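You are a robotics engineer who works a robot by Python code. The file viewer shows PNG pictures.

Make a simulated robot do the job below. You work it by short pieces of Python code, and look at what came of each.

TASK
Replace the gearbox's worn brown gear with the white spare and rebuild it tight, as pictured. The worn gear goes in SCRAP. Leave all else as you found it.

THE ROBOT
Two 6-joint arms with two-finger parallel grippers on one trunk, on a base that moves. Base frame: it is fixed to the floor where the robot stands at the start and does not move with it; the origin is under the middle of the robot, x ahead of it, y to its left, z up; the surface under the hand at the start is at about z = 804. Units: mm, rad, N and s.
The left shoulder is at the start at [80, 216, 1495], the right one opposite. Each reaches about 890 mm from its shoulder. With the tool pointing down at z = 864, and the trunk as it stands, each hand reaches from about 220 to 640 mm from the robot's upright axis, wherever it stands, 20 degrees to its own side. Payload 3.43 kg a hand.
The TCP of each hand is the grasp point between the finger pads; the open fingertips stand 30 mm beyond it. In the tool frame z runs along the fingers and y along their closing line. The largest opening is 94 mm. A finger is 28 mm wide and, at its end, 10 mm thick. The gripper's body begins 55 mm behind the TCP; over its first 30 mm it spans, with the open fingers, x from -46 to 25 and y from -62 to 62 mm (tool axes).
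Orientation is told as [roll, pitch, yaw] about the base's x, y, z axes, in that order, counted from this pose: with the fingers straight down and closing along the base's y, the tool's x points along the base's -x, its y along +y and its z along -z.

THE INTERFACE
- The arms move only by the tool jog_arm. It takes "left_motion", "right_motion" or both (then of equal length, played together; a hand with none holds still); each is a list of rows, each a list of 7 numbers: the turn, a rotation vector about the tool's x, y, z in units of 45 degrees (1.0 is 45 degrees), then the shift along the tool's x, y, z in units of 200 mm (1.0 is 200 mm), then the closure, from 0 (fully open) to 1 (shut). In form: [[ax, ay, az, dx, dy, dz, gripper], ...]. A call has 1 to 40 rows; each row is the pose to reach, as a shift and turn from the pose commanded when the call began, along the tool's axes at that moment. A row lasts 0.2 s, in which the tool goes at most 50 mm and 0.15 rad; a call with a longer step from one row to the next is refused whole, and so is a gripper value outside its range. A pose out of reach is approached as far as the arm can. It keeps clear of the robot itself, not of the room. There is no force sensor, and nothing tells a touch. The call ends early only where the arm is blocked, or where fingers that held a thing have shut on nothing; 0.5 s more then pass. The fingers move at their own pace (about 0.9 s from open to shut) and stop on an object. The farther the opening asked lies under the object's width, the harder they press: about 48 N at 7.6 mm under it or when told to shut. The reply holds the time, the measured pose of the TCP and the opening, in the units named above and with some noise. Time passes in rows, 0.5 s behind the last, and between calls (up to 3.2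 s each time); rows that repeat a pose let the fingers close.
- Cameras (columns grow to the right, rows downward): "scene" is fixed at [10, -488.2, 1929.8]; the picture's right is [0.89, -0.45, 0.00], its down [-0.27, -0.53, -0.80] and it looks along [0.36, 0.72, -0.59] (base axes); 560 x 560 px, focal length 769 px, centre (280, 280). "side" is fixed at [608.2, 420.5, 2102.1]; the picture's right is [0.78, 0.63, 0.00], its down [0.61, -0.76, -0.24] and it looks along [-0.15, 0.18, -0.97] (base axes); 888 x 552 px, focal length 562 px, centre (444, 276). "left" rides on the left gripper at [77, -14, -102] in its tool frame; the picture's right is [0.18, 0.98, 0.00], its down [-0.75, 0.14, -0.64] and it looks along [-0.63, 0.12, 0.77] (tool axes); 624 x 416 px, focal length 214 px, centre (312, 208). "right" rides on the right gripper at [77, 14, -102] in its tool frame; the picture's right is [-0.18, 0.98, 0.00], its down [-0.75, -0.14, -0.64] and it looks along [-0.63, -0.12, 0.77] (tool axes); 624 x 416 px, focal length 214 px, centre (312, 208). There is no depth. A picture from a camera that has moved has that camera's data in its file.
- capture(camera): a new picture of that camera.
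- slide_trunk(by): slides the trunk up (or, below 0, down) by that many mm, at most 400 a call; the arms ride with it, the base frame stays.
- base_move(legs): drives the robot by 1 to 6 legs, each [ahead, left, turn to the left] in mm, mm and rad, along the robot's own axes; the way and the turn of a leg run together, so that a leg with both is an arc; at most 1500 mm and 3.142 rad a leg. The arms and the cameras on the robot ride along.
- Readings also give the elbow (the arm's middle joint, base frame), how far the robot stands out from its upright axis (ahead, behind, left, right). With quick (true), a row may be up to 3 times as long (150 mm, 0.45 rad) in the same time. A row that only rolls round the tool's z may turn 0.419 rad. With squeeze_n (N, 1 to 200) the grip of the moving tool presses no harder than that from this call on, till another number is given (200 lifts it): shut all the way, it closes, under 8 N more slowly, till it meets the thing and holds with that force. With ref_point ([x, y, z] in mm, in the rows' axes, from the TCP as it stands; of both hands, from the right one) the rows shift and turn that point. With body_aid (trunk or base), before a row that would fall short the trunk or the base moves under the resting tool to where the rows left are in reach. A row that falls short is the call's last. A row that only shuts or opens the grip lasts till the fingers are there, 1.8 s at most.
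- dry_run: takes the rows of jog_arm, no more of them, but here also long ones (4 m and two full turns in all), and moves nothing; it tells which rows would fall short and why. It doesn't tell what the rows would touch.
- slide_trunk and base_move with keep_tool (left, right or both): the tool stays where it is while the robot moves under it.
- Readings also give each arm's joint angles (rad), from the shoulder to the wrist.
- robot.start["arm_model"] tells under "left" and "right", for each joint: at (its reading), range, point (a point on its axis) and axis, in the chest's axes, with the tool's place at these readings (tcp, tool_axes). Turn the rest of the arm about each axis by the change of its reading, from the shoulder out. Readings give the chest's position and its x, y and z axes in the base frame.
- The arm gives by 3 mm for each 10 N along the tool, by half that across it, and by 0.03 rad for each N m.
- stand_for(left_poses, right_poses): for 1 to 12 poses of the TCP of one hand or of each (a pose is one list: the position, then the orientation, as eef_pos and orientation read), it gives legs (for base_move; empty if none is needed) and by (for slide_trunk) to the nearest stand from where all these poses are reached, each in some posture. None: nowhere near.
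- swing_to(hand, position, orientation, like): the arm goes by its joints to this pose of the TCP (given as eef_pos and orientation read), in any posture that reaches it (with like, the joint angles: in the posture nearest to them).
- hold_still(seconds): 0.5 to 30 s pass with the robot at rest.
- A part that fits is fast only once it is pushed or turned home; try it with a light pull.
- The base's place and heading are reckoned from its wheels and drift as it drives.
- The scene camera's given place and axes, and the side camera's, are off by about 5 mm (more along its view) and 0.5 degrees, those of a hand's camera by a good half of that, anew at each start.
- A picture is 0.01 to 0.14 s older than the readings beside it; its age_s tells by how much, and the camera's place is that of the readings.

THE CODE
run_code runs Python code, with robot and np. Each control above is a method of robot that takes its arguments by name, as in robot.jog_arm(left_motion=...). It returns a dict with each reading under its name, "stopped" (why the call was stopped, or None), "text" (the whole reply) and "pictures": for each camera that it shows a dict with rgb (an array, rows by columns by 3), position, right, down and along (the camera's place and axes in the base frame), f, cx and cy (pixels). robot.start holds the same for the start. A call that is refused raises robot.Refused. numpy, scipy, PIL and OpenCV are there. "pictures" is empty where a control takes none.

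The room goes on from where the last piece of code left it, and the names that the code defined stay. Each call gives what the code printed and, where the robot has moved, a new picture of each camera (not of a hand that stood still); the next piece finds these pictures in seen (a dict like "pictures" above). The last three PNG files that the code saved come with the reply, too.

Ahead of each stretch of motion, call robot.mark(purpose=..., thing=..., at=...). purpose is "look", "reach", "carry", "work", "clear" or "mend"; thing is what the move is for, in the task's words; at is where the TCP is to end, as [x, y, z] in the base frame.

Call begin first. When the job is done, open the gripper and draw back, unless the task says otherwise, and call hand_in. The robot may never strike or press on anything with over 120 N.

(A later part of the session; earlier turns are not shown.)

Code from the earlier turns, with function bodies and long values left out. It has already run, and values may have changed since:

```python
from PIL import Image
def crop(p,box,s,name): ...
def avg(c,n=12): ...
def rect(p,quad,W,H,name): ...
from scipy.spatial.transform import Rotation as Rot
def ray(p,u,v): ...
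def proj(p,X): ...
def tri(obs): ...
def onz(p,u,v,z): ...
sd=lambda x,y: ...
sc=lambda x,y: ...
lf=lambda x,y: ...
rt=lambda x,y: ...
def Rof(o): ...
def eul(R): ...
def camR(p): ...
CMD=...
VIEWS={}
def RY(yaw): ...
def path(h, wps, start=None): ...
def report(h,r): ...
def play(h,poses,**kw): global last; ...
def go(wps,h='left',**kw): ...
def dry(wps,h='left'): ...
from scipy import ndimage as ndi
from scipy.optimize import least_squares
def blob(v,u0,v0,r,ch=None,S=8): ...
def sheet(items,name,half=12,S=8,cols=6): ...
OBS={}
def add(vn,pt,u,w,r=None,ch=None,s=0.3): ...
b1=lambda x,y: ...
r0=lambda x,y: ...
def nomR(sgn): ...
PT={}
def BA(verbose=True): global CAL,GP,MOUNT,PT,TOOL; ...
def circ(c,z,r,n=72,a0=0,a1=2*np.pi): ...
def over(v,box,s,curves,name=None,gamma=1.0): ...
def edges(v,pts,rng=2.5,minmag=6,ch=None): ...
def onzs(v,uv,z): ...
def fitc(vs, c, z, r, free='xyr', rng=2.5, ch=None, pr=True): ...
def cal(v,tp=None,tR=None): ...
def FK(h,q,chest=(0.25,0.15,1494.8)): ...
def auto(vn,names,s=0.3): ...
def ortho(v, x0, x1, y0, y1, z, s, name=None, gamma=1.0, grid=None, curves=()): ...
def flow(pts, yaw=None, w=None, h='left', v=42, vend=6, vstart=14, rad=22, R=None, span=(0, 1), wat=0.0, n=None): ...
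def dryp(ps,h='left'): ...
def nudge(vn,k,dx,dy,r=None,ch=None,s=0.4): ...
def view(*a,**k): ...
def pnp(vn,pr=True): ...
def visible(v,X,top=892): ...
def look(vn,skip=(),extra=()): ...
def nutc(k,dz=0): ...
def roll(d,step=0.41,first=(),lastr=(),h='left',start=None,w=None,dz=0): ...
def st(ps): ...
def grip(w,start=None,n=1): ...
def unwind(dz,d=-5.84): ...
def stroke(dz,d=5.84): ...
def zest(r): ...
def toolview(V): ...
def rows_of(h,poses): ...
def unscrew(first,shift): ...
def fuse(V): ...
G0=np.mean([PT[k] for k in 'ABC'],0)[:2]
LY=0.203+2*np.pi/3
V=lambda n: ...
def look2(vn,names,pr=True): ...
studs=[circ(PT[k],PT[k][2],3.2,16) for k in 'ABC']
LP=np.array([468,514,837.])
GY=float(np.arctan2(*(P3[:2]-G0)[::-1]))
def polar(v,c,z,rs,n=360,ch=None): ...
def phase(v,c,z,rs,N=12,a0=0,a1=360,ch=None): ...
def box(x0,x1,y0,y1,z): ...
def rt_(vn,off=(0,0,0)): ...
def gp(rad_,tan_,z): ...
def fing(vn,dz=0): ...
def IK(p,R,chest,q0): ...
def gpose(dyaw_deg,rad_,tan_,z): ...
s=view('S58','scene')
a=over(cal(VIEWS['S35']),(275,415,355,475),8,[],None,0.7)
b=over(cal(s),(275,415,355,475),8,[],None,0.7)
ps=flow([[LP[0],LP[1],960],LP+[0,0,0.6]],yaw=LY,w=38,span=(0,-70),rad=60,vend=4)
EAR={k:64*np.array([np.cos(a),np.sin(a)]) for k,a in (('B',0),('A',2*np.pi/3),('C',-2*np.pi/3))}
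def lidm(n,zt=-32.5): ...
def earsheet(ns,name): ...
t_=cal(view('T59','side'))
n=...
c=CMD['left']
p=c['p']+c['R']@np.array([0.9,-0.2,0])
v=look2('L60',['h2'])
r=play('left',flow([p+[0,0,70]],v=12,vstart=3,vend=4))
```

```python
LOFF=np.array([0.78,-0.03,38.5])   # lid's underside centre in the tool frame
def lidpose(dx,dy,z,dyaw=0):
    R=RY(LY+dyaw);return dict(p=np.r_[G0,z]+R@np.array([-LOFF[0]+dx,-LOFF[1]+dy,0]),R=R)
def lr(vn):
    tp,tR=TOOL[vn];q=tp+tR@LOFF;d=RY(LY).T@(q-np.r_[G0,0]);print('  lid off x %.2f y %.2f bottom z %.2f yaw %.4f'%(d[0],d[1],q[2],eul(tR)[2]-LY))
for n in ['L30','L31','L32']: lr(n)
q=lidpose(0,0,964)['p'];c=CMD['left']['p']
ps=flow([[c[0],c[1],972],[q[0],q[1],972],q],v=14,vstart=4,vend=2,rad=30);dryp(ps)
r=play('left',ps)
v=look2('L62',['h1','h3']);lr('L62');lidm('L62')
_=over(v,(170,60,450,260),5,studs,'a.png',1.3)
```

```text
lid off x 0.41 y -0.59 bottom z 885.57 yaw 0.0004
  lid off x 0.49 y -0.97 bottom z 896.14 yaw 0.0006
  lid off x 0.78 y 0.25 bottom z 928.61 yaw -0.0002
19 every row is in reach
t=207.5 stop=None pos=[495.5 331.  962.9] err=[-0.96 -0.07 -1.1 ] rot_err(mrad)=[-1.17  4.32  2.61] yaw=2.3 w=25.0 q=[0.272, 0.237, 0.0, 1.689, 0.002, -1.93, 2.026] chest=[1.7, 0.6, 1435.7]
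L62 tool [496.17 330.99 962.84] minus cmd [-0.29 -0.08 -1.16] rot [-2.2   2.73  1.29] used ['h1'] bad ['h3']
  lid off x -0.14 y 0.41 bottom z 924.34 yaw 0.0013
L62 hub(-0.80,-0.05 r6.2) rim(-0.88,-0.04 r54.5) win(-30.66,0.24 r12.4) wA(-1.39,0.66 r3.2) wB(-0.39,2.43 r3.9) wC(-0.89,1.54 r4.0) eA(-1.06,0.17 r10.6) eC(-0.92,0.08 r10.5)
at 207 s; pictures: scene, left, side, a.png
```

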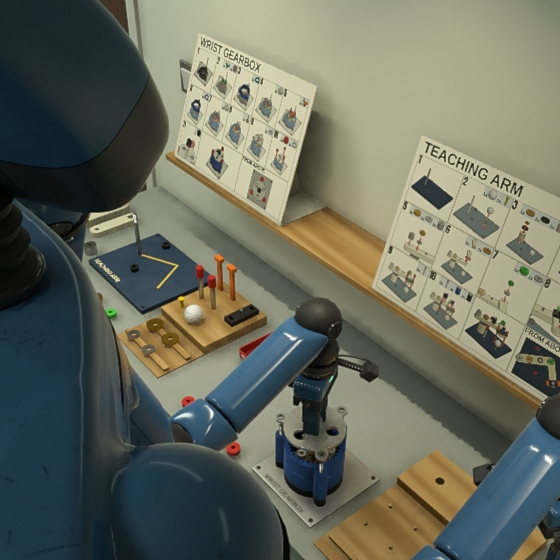

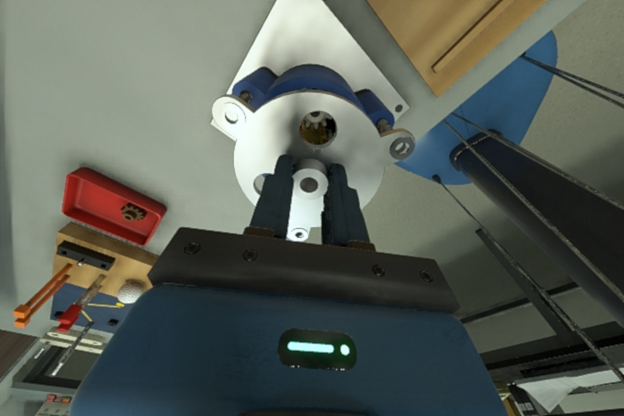

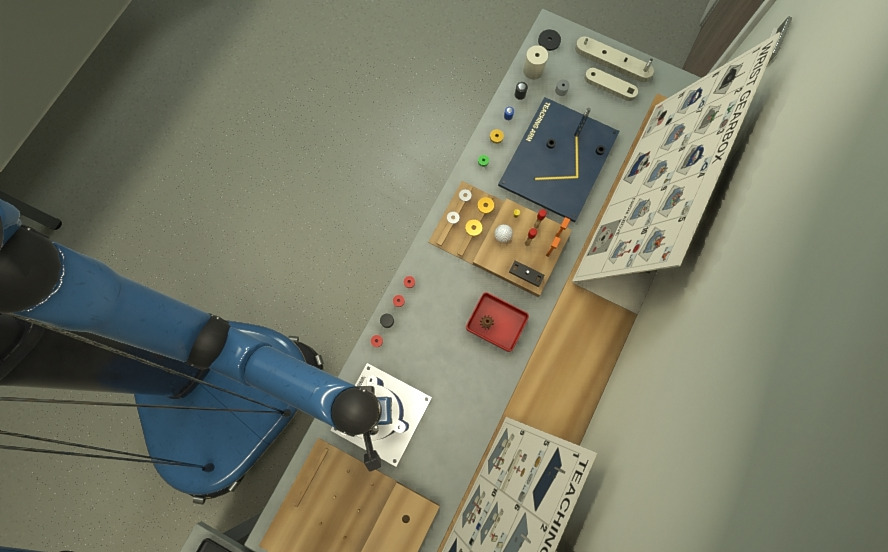

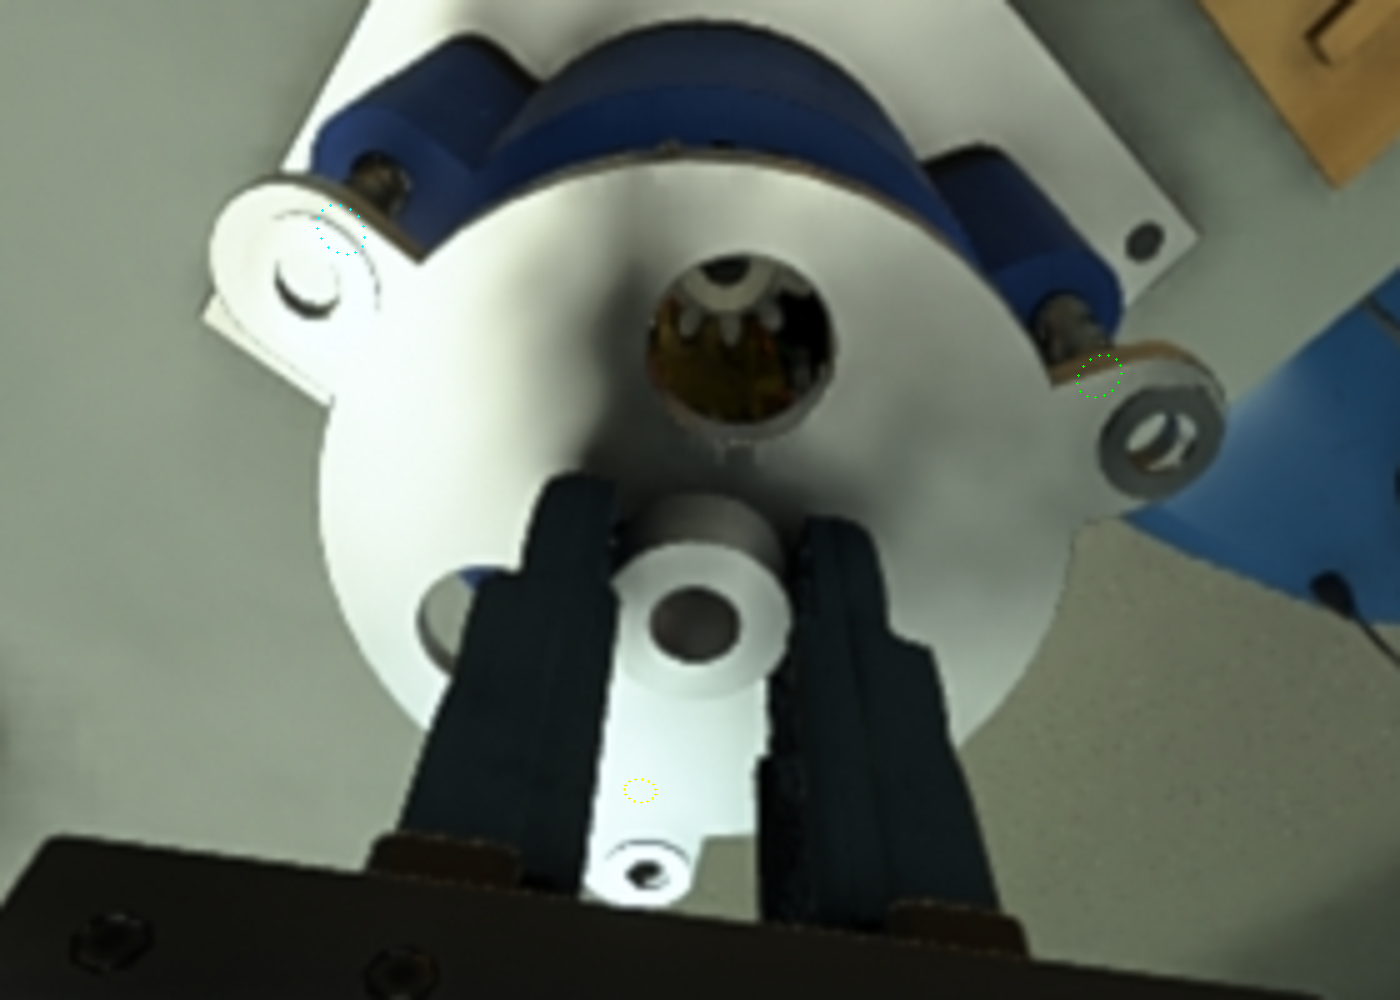

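```python
def sil(v,c,r_,z0,z1,side,n=14):
    d=v['position'][:2]-np.array(c[:2]);a=np.arctan2(d[1],d[0])+side*np.arccos(r_/np.linalg.norm(d))
    return np.stack([np.full(n,c[0]+r_*np.cos(a)),np.full(n,c[1]+r_*np.sin(a)),np.linspace(z0,z1,n)],1)
def arc(c,z,r_,a0,a1,n=16): return circ(c,z,r_,n,np.deg2rad(a0),np.deg2rad(a1))
def lidmodel(v,zl,tips=False):
    cs=[sil(v,PT['C'],11,835,880,1),sil(v,PT['A'],11,835,880,-1),arc(G0,803.2,55,280,345),arc(PT['C'],803.2,11,215,330,10),arc(PT['A'],803.2,11,295,410,10)]
    if zl>900: cs+=[arc(G0,885.6,54.7,285,340)]
    if tips: cs+=[arc(PT['C'],909.7,3.2,0,350,12),arc(PT['A'],909.7,3.2,0,350,12)]
    return cs
def epnp(vn,model,pr=True):
    V=VIEWS[vn];ob=[(PT[b],o) for (a,b),o in OBS.items() if a==vn and b in PT]
    def mk(x): return V['tp']+x[:3],Rot.from_rotvec(x[3:]/1000).as_matrix()@V['tR']
    x=np.zeros(6)
    if vn in TOOL: x=np.r_[TOOL[vn][0]-V['tp'],1000*Rot.from_matrix(TOOL[vn][1]@V['tR'].T).as_rotvec()]
    for it in range(2):
        c=cal(V,*mk(x));X=[];N=[];E=[]
        for pts in model(c):
            uv=proj(c,pts);t=np.gradient(uv,axis=0);nr=np.stack([t[:,1],-t[:,0]],1);nr/=np.linalg.norm(nr,axis=1)[:,None]
            rng=2.2 if it==0 else 1.2;s=np.arange(-rng-.5,rng+.51,0.1);Q=uv[:,None]+nr[:,None]*s[None,:,None]
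            G=np.stack([ndi.map_coordinates(V['f32'][...,k],[Q[...,1]-.5,Q[...,0]-.5],order=3,mode='nearest') for k in range(3)],-1)
            D=np.linalg.norm(G[:,10:]-G[:,:-10],axis=2);i=D.argmax(1);ok=(i>0)&(i<D.shape[1]-1)&(D.max(1)>10)&(uv[:,0]>3)&(uv[:,0]<621)&(uv[:,1]>3)
            X.append(pts[ok]);N.append(nr[ok]);E.append((uv+nr*s[5:-5][i][:,None])[ok])
        X,N,E=map(np.vstack,(X,N,E))
        def f(x):
            c=cal(V,*mk(x))
            return np.concatenate([((proj(c,X)-E)*N).sum(1)/0.5]+[(proj(c,P_)-o[0])/0.2 for P_,o in ob]+[x/np.array([.5,.5,.5,.9,.9,.9])])
        sol=least_squares(f,x,loss='cauchy',f_scale=1.5);x=sol.x
    TOOL[vn]=mk(x);CAL[vn]=cal(V,*TOOL[vn])
    if pr: print(vn,'tool',TOOL[vn][0],'minus cmd',TOOL[vn][0]-V['cmd']['p'],'rot',1000*Rot.from_matrix(TOOL[vn][1]@V['cmd']['R'].T).as_rotvec(),'n',len(X),'mad %.2f'%(0.5*np.median(np.abs(sol.fun[:len(X)]))))
    return CAL[vn]
for n in ['L28','L29','L30','L31','L32','L62']:
    epnp(n,lambda c:lidmodel(c,920 if n in('L32','L62') else 880));lr(n)
    if n in('L28','L29','L30','L31'):
        for k in 'AC':
            f=fitc([(CAL[n],0,360)],PT[k],909.7,3.2,'xyr',1.5,pr=False);print('    tip',k,RY(LY).T@np.array([f['x']-PT[k][0],f['y']-PT[k][1],0]),round(f['r'],2))
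v=CAL['L62'];_=over(v,(170,40,450,200),5,lidmodel(v,920),'a.png',0.8)
```

```text
L28 tool [498.01 329.76 961.78] minus cmd [ 1.01 -0.75 -0.22] rot [-0.78  1.19 -0.63] n 57 mad 0.09
  lid off x 2.00 y -0.23 bottom z 923.28 yaw -0.0006
    tip A [ 0.9  -0.21  0.  ] 3.31
    tip C [0.8  0.38 0.  ] 3.04
L29 tool [498.28 331.89 923.89] minus cmd [1.58 1.28 0.59] rot [-1.71  0.81 -0.48] n 60 mad 0.09
  lid off x 0.62 y -1.83 bottom z 885.39 yaw -0.0005
    tip A [ 0.29 -0.12  0.  ] 2.89
    tip C [0.45 0.13 0.  ] 3.15
L30 tool [497.22 330.81 923.93] minus cmd [0.52 0.2  0.63] rot [-0.23 -0.63  0.37] n 58 mad 0.20
  lid off x 0.72 y -0.41 bottom z 885.43 yaw 0.0004
    tip A [0.56 0.03 0.  ] 2.99
    tip C [0.5 0.4 0. ] 3.14
L31 tool [497.52 330.92 934.44] minus cmd [ 0.82  0.31 -0.86] rot [-1.26  0.    0.42] n 58 mad 0.20
  lid off x 0.86 y -0.66 bottom z 895.94 yaw 0.0004
    tip A [0.21 0.25 0.  ] 3.18
    tip C [0.32 0.14 0.  ] 3.18
L32 tool [496.27 329.93 967.93] minus cmd [-0.44 -0.67 -0.37] rot [-1.27 -8.33 -0.44] n 76 mad 0.18
  lid off x 0.97 y 0.69 bottom z 929.43 yaw -0.0005
L62 tool [495.02 330.92 963.41] minus cmd [-1.45 -0.15 -0.59] rot [-2.57 -7.45  1.48] n 66 mad 0.16
  lid off x -0.59 y 1.03 bottom z 924.91 yaw 0.0015
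at 207 s; pictures: a.png
```

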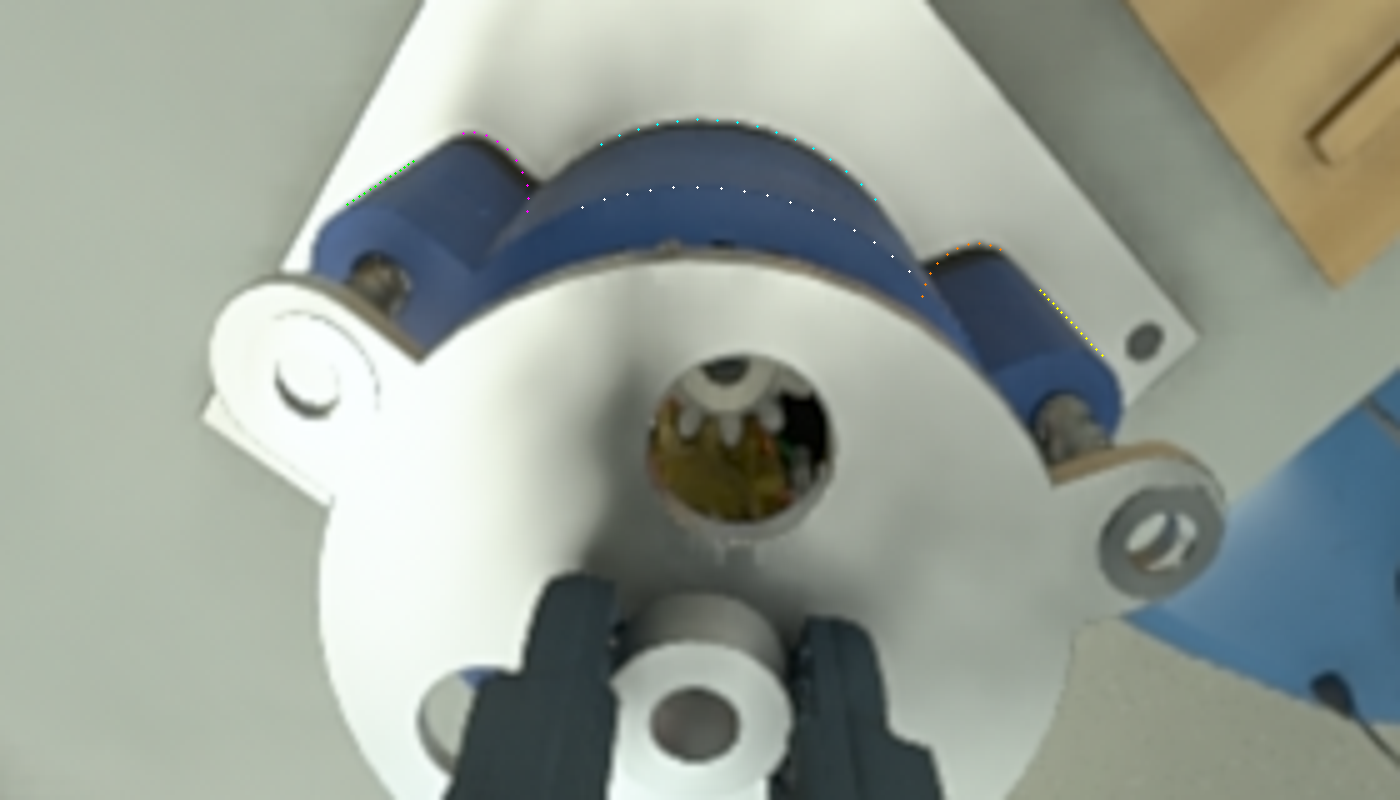

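```python
def lidlook(n,new=True):
    if new: view(n)
    for k in [k for k in OBS if k[0]==n]: del OBS[k]
    TOOL.pop(n,None);auto(n,['h1']+(['h3'] if VIEWS[n]['tp'][2]<945 else []))
    v=epnp(n,lambda c:lidmodel(c,880));lr(n)
    tp,tR=TOOL[n];return v,RY(LY).T@(tp+tR@LOFF-np.r_[G0,0])
lidlook('L32',False);v,d=lidlook('L62',False)
LD=np.array([0.55,-0.2])-d[:2];print(LD)
robot.mark(purpose='work',thing='gearbox lid',at=[G0[0],G0[1],924])
r=go([dict(lidpose(*LD,961),n=2),dict(lidpose(*LD,951.5),v=2)])
v,d=lidlook('L63');lidm('L63')
_=over(v,(170,60,450,260),5,studs,'a.png',1.3)
```

```text
L32 tool [497.42 329.75 966.99] minus cmd [ 0.72 -0.86 -1.31] rot [-1.04  1.33 -0.54] n 59 mad 0.16
  lid off x 1.62 y 0.22 bottom z 928.49 yaw -0.0005
L62 tool [496.11 330.76 962.3 ] minus cmd [-0.35 -0.31 -1.7 ] rot [-2.27  2.12  1.61] n 59 mad 0.19
  lid off x 0.01 y 0.59 bottom z 923.80 yaw 0.0016
[ 0.54 -0.79]
t=209.1 stop=None pos=[496.6 332.5 951.2] err=[-0.81  1.31 -0.3 ] rot_err(mrad)=[-2.5   5.81  2.61] yaw=2.3 w=25.0 q=[0.272, 0.234, 0.0, 1.656, 0.002, -1.894, 2.026] chest=[1.7, 0.4, 1435.7]
L63 tool [497.04 331.16 950.98] minus cmd [-0.37 -0.03 -0.52] rot [-3.41  3.57  2.37] n 59 mad 0.18
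  lid off x 0.33 y -0.31 bottom z 912.48 yaw 0.0024
L63 hub(-0.80,-0.05 r6.1) rim(-0.87,-0.04 r54.6) win(-27.38,0.86 r13.4) wA(-1.44,0.62 r3.2) wB(-0.36,2.39 r3.8) wC(-0.84,1.55 r4.0) eA(-1.00,-0.30 r11.0) eC(-0.63,0.26 r10.8)
at 209 s; pictures: scene, left, side, a.png
```

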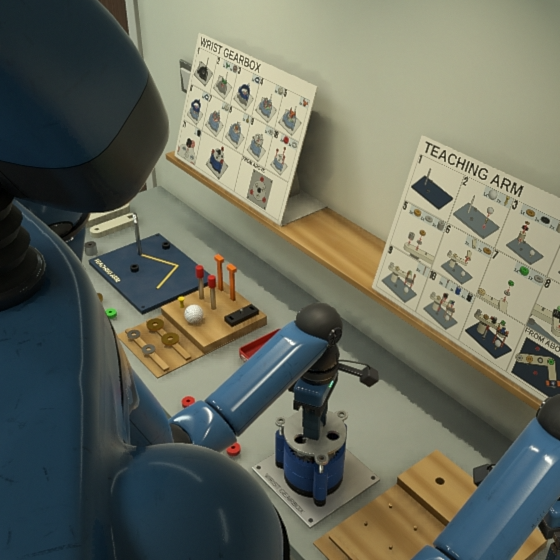

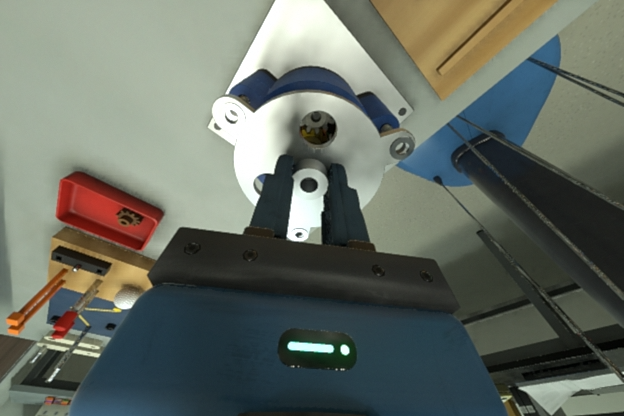

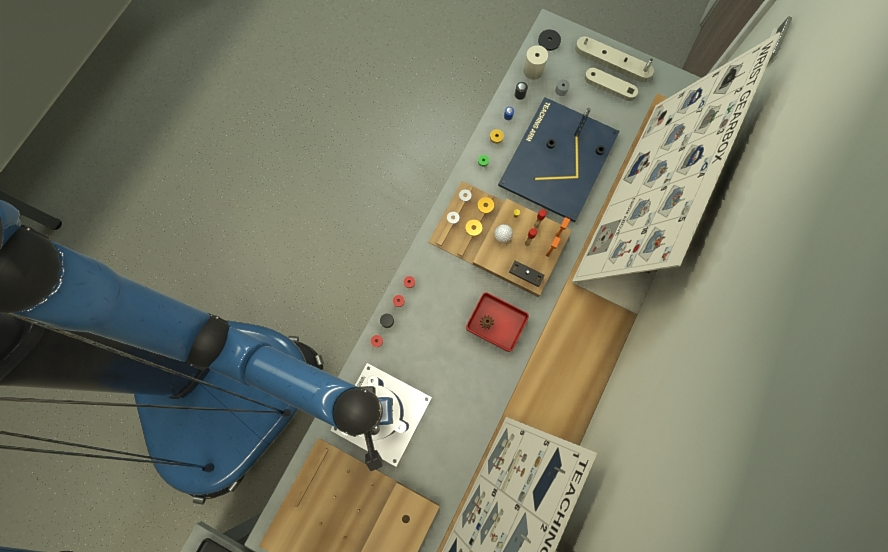

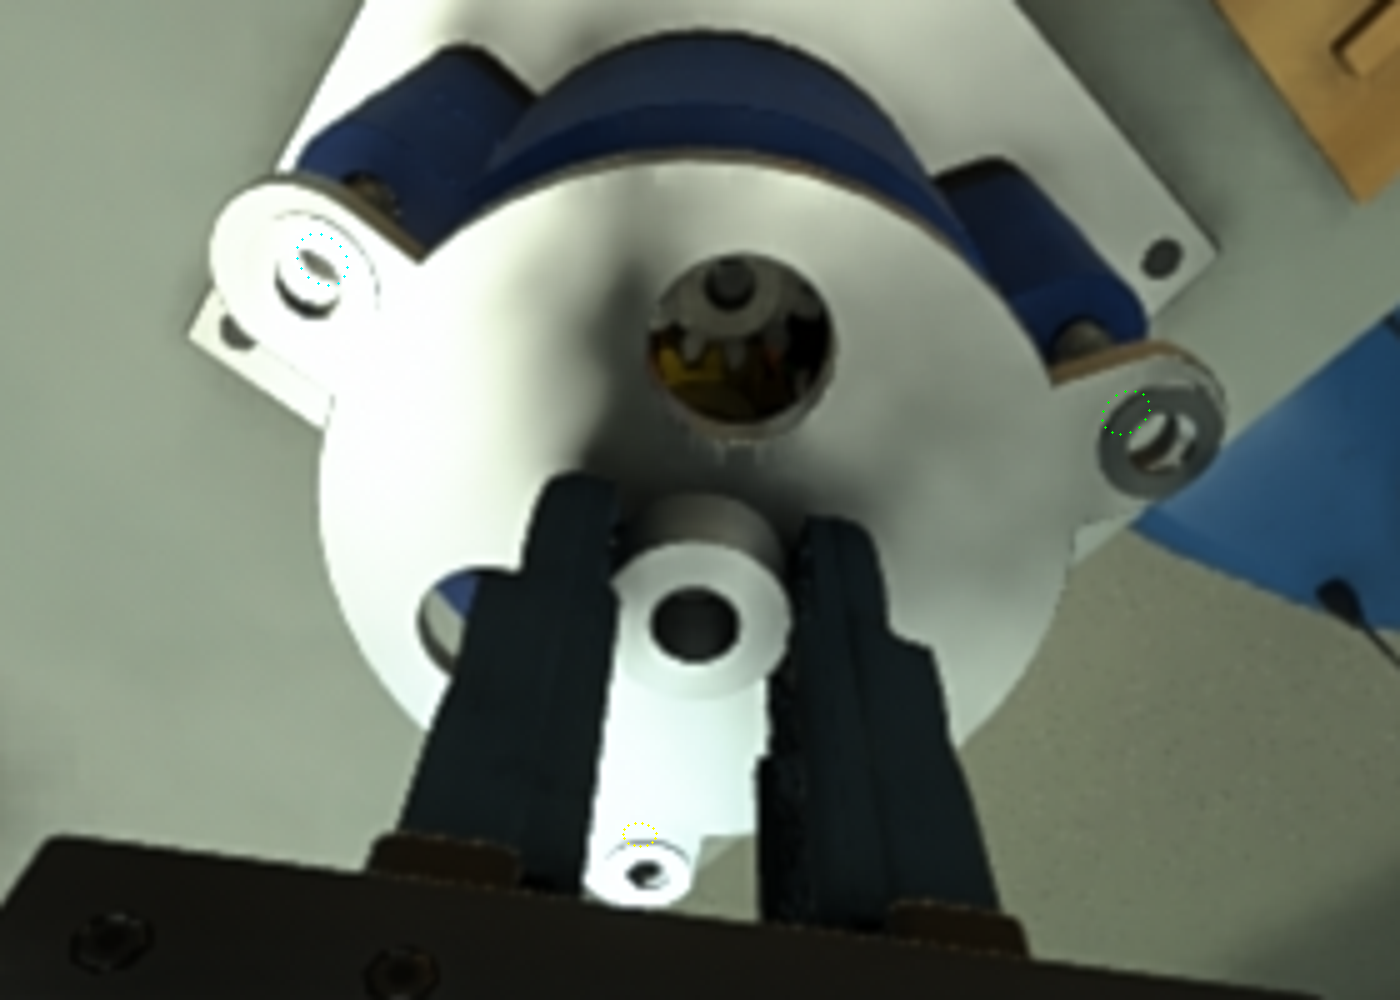

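```python
r=go([dict(lidpose(*LD,945),v=1.7)])
v,d=lidlook('L64')
assert TOOL['L64'][0][2]<946.3
r=go([dict(lidpose(LD[0],LD[1]-1.3,944),n=1),dict(lidpose(LD[0],LD[1]-1.3,940.3),v=1.3)])
v,d=lidlook('L65');lidm('L65')
_=over(v,(170,60,450,260),5,studs,'a.png',1.3)
earsheet(['L63','L64','L65'],'b.png')
s=view('S65','scene');_=over(cal(s),(265,395,360,480),11,[],'c.png',0.8)
```

```text
t=210.2 stop=None pos=[496.4 331.2 945.1] err=[-1.01  0.01  0.1 ] rot_err(mrad)=[-1.16  4.32  0.61] yaw=2.298 w=25.0 q=[0.272, 0.23, 0.0, 1.639, 0.002, -1.873, 2.026] chest=[1.7, 0.4, 1435.7]
L64 tool [497.03 331.08 944.9 ] minus cmd [-0.38 -0.1  -0.1 ] rot [-1.67 -1.13  0.16] n 60 mad 0.19
  lid off x 0.44 y -0.42 bottom z 906.40 yaw 0.0002
t=211.2 stop=None pos=[496.2 331.6 939.7] err=[-2.18 -0.45 -0.6 ] rot_err(mrad)=[-2.49  5.81  0.61] yaw=2.298 w=25.0 q=[0.272, 0.229, 0.0, 1.627, 0.003, -1.859, 2.025] chest=[1.6, 0.4, 1435.7]
L65 tool [497.16 331.18 939.64] minus cmd [-1.22 -0.87 -0.66] rot [-3.28  0.78  0.15] n 59 mad 0.17
  lid off x 0.46 y -0.49 bottom z 901.14 yaw 0.0001
L65 hub(-0.34,0.43 r5.6) rim(-0.90,-0.02 r54.5) win(-29.85,-0.61 r12.3) wA(0.05,1.29 r3.6) wB(0.29,1.73 r3.8) wC(-0.46,0.81 r3.2) eA(-1.38,0.41 r10.2) eC(-0.98,0.07 r10.5)
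at 211 s; pictures: scene, left, side, a.png, b.png, c.png
```

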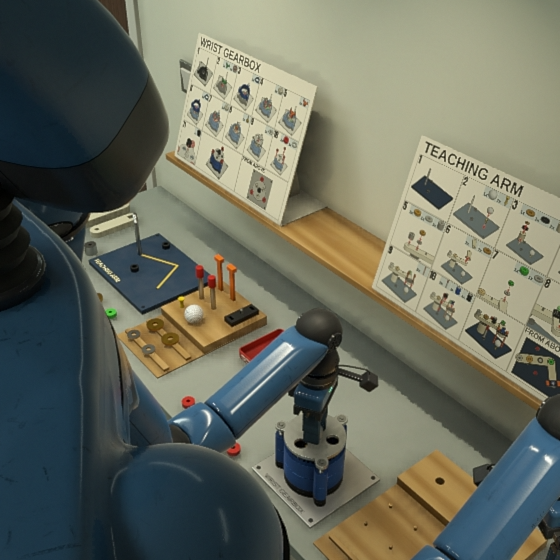

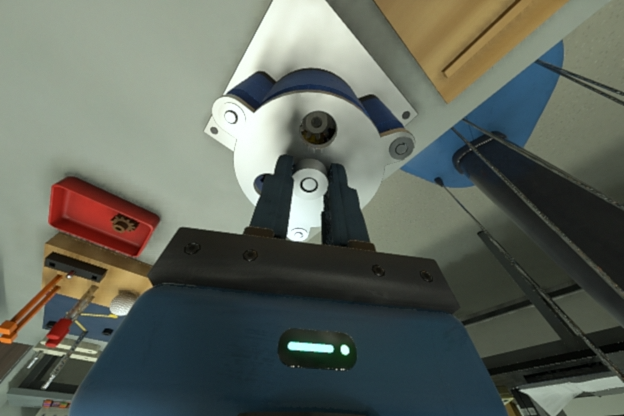

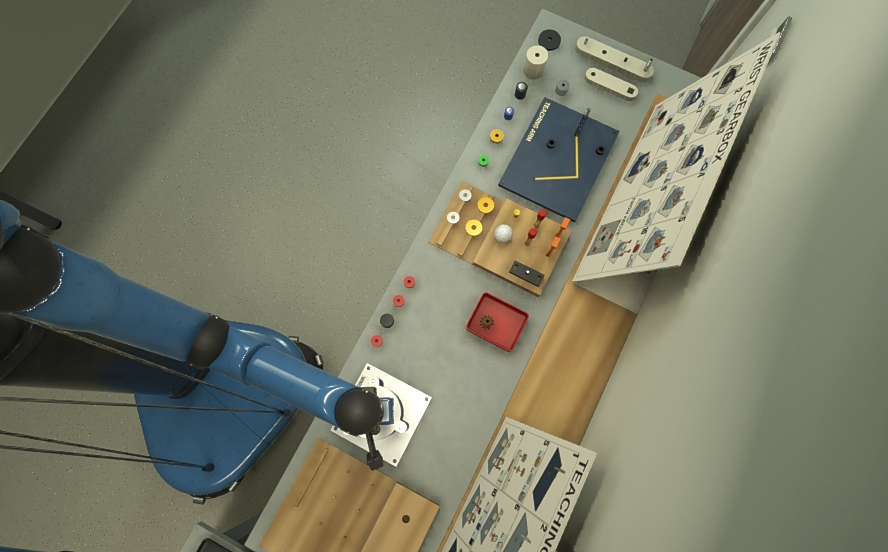

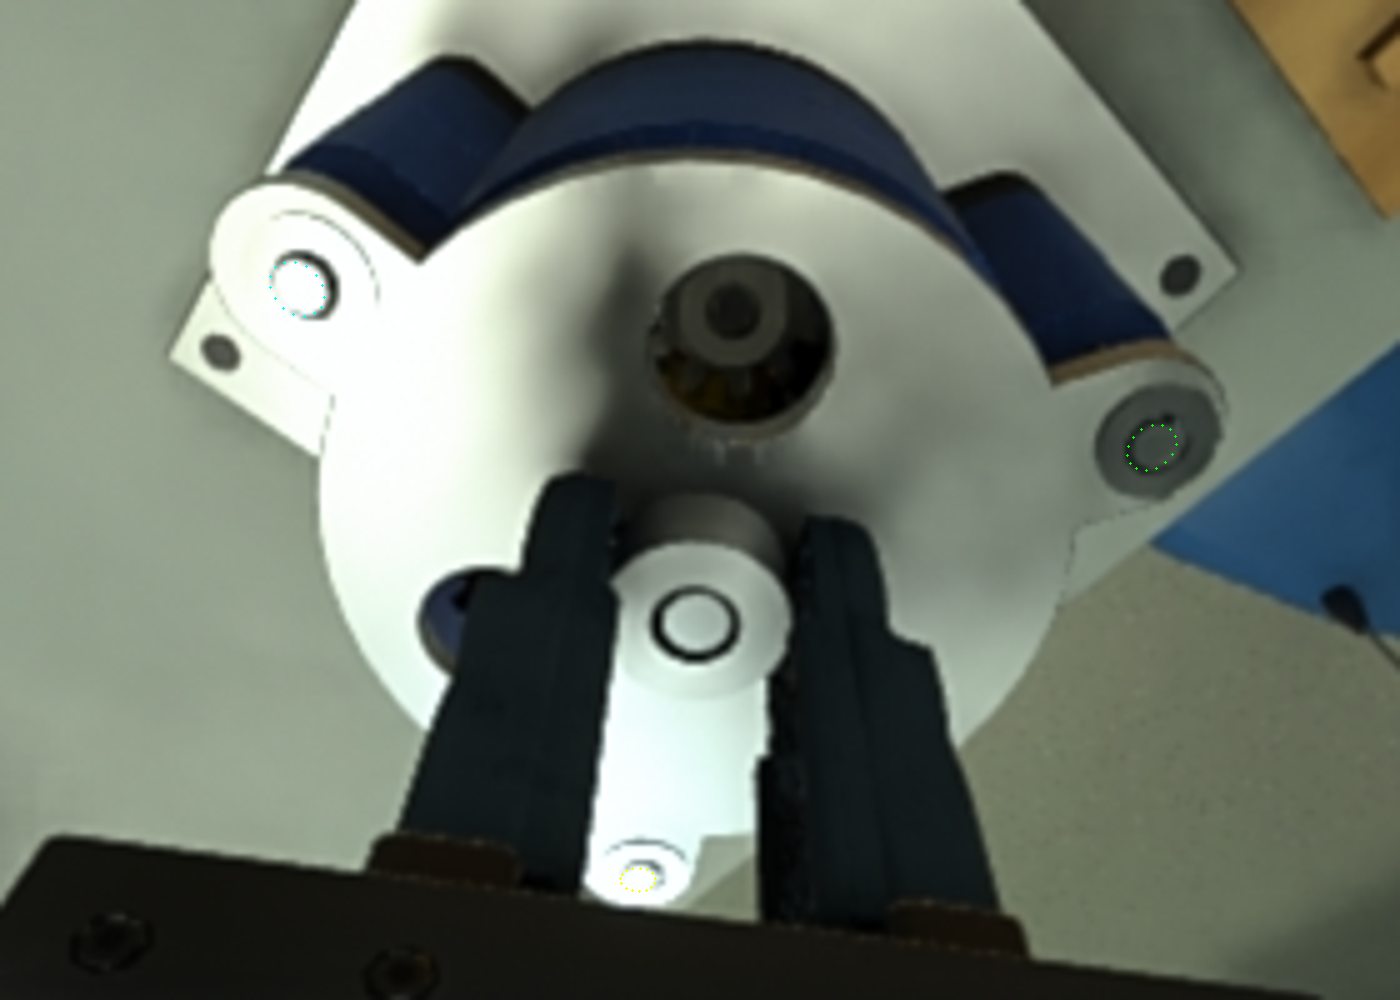

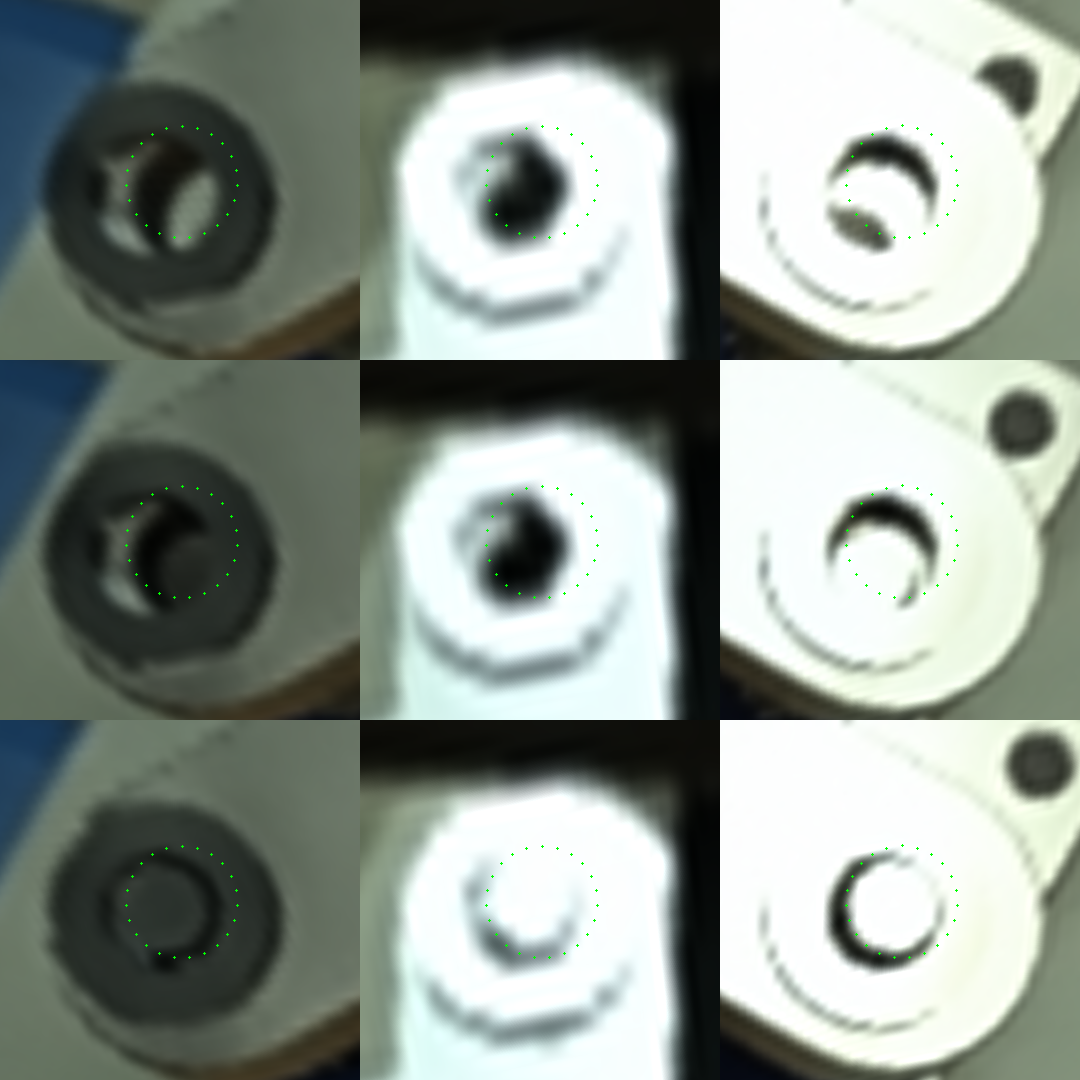

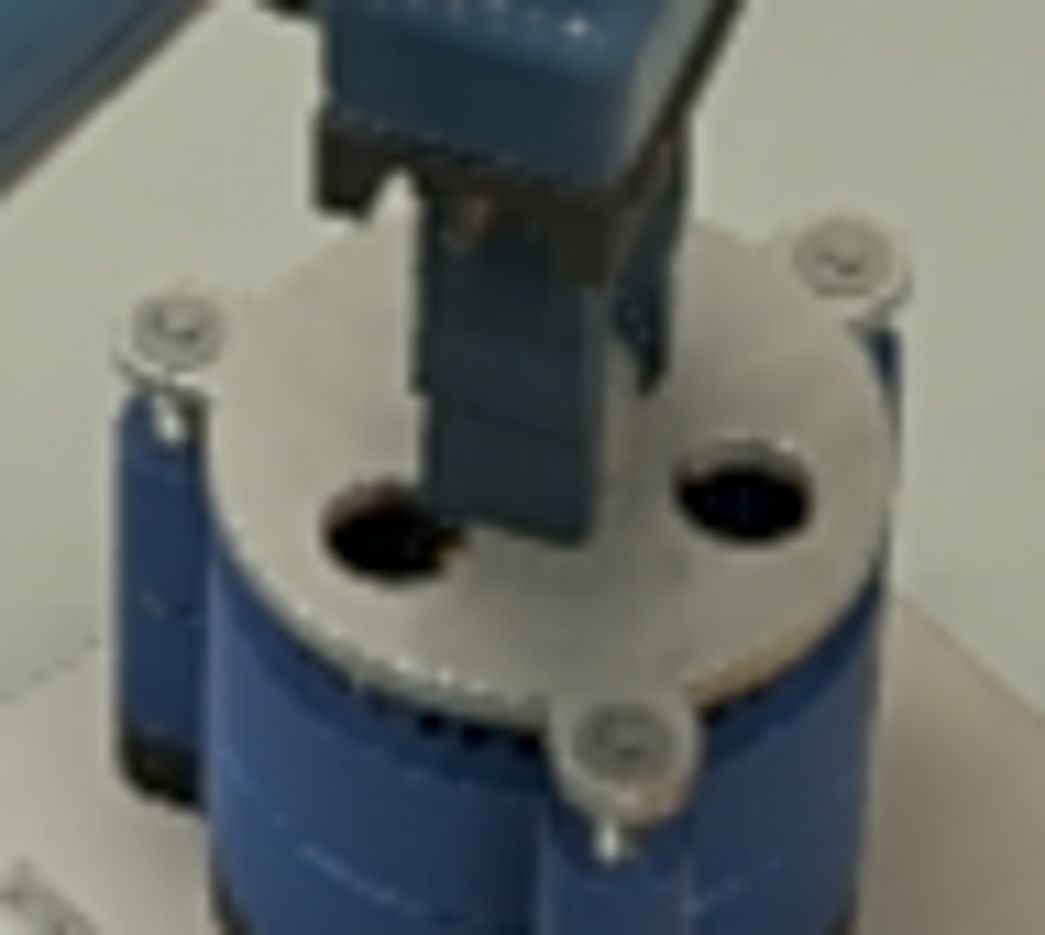

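```python
r=go([dict(lidpose(LD[0],LD[1]-0.3,935),v=1.8)])
v,d=lidlook('L66')
earsheet(['L31','L66'],'b.png')
s=view('S66','scene');_=over(cal(s),(265,395,360,480),11,[],'c.png',0.8)
```

```text
t=212.4 stop=None pos=[497.1 331.1 933.9] err=[-0.53 -0.29 -1.1 ] rot_err(mrad)=[-1.17  4.32  2.61] yaw=2.3 w=25.0 q=[0.272, 0.225, 0.0, 1.614, 0.002, -1.841, 2.026] chest=[1.8, 0.4, 1435.7]
L66 tool [496.94 331.04 933.55] minus cmd [-0.69 -0.34 -1.45] rot [-2.23  0.55  1.83] n 59 mad 0.19
  lid off x 0.39 y -0.27 bottom z 895.05 yaw 0.0018
at 212 s; pictures: scene, left, side, b.png, c.png
```

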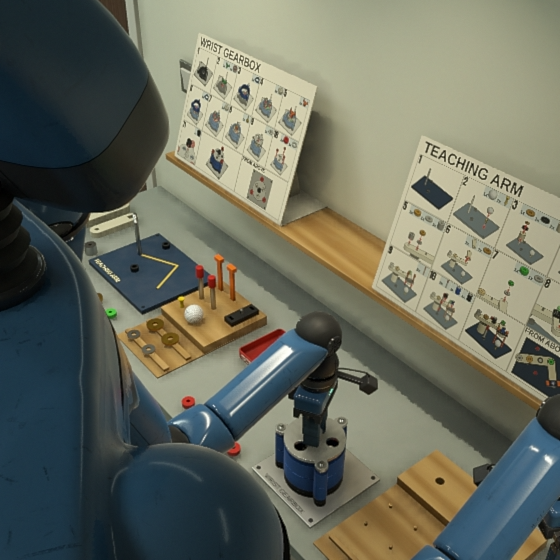

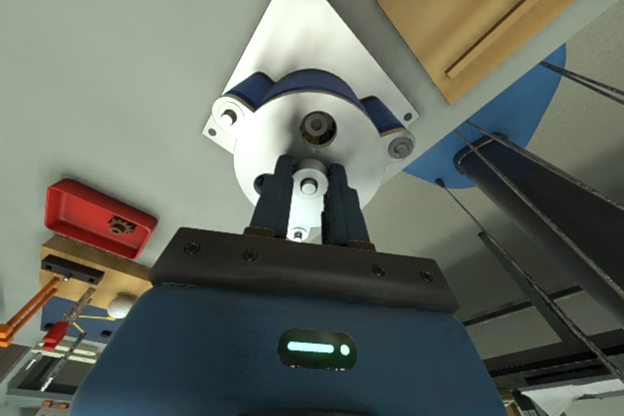

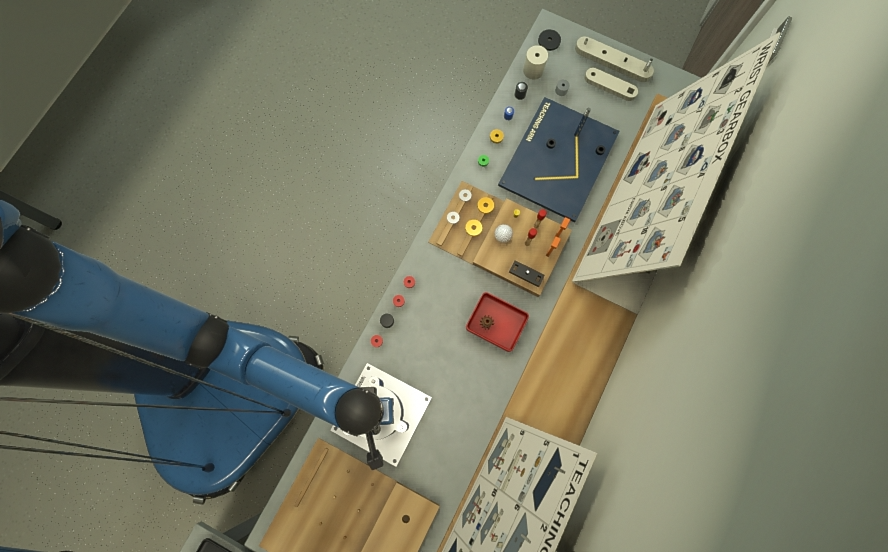

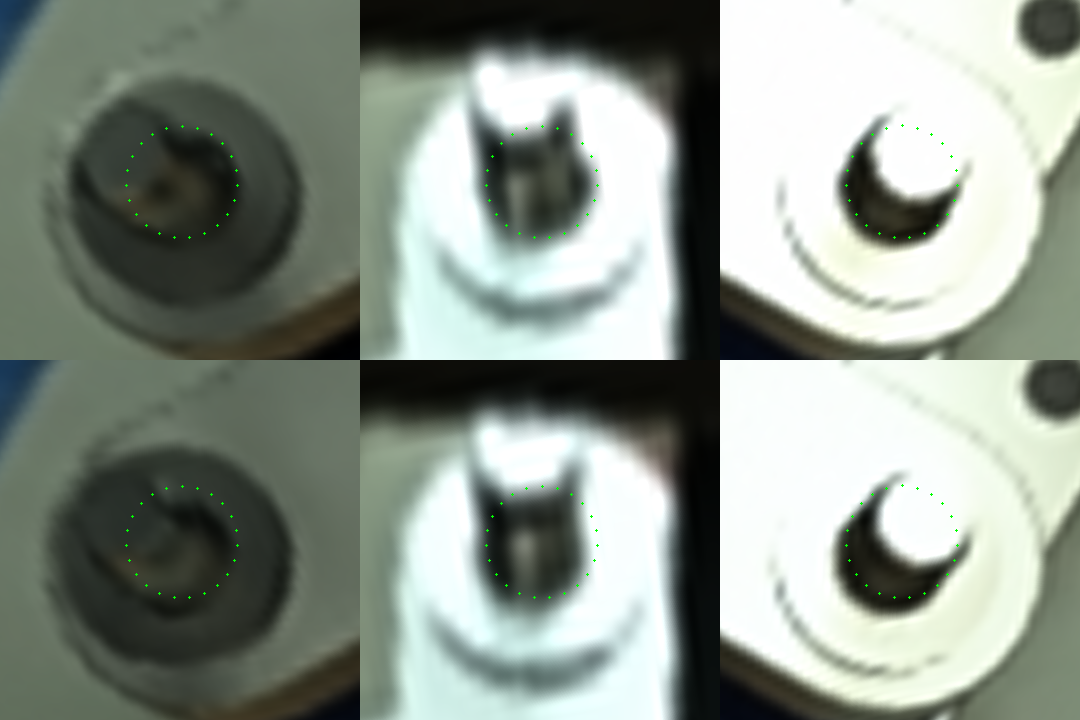

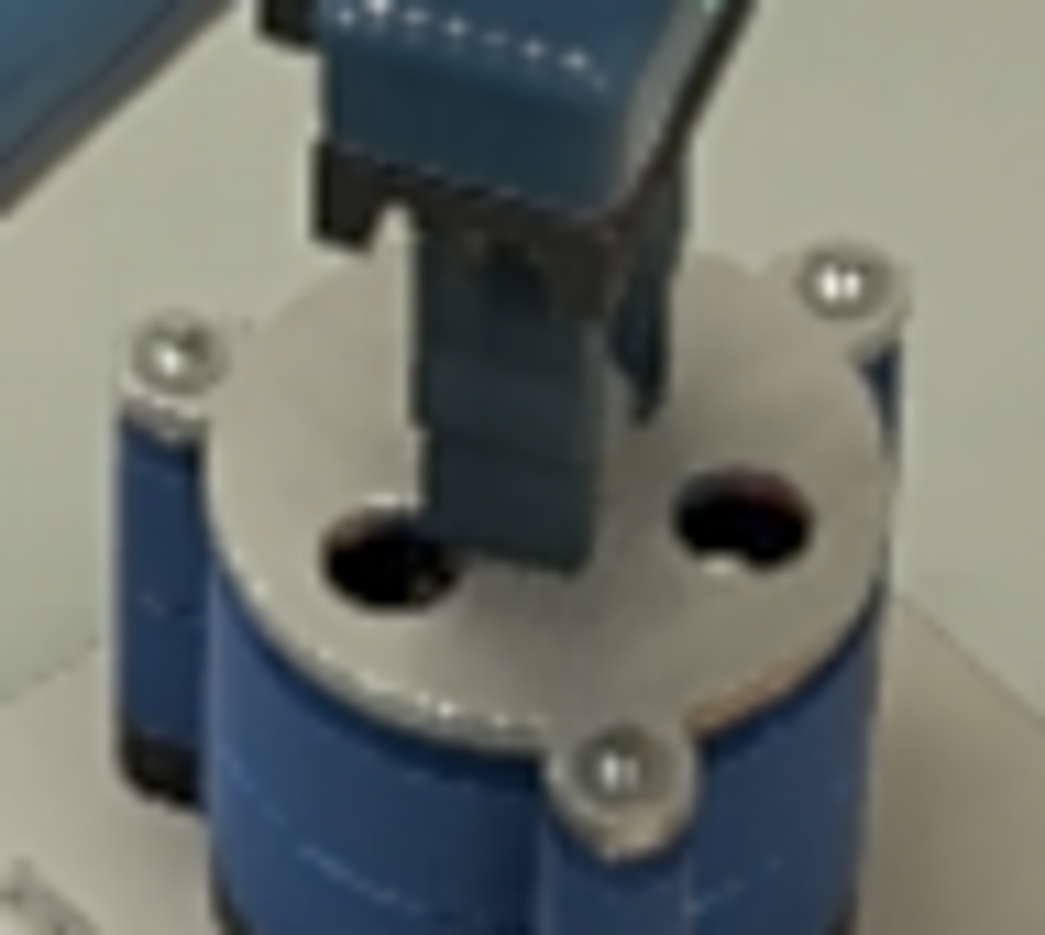

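```python
r=go([dict(lidpose(LD[0],LD[1]+0.3,921),v=2.4)])
v,d=lidlook('L67');print(zest(r))
earsheet(['L30','L67'],'b.png')
_=over(v,(170,60,450,260),5,studs,'a.png',1.3)
s=view('S67','scene');_=over(cal(s),(265,395,360,480),11,[],'c.png',0.8)
```

```text
t=213.7 stop=None pos=[496.  331.3 924.1] err=[-1.18  0.31  3.1 ] rot_err(mrad)=[ 0.5  -3.57  1.61] yaw=2.299 w=25.0 q=[0.272, 0.218, 0.0, 1.592, 0.002, -1.806, 2.025] chest=[-1.1, -0.8, 1436.3]
L67 tool [496.3  331.16 924.03] minus cmd [-0.89  0.17  3.03] rot [ 0.06 -4.58  1.1 ] n 58 mad 0.19
  lid off x -0.06 y -0.07 bottom z 885.53 yaw 0.0011
924.6638540437149
at 214 s; pictures: scene, left, side, b.png, a.png, c.png
```

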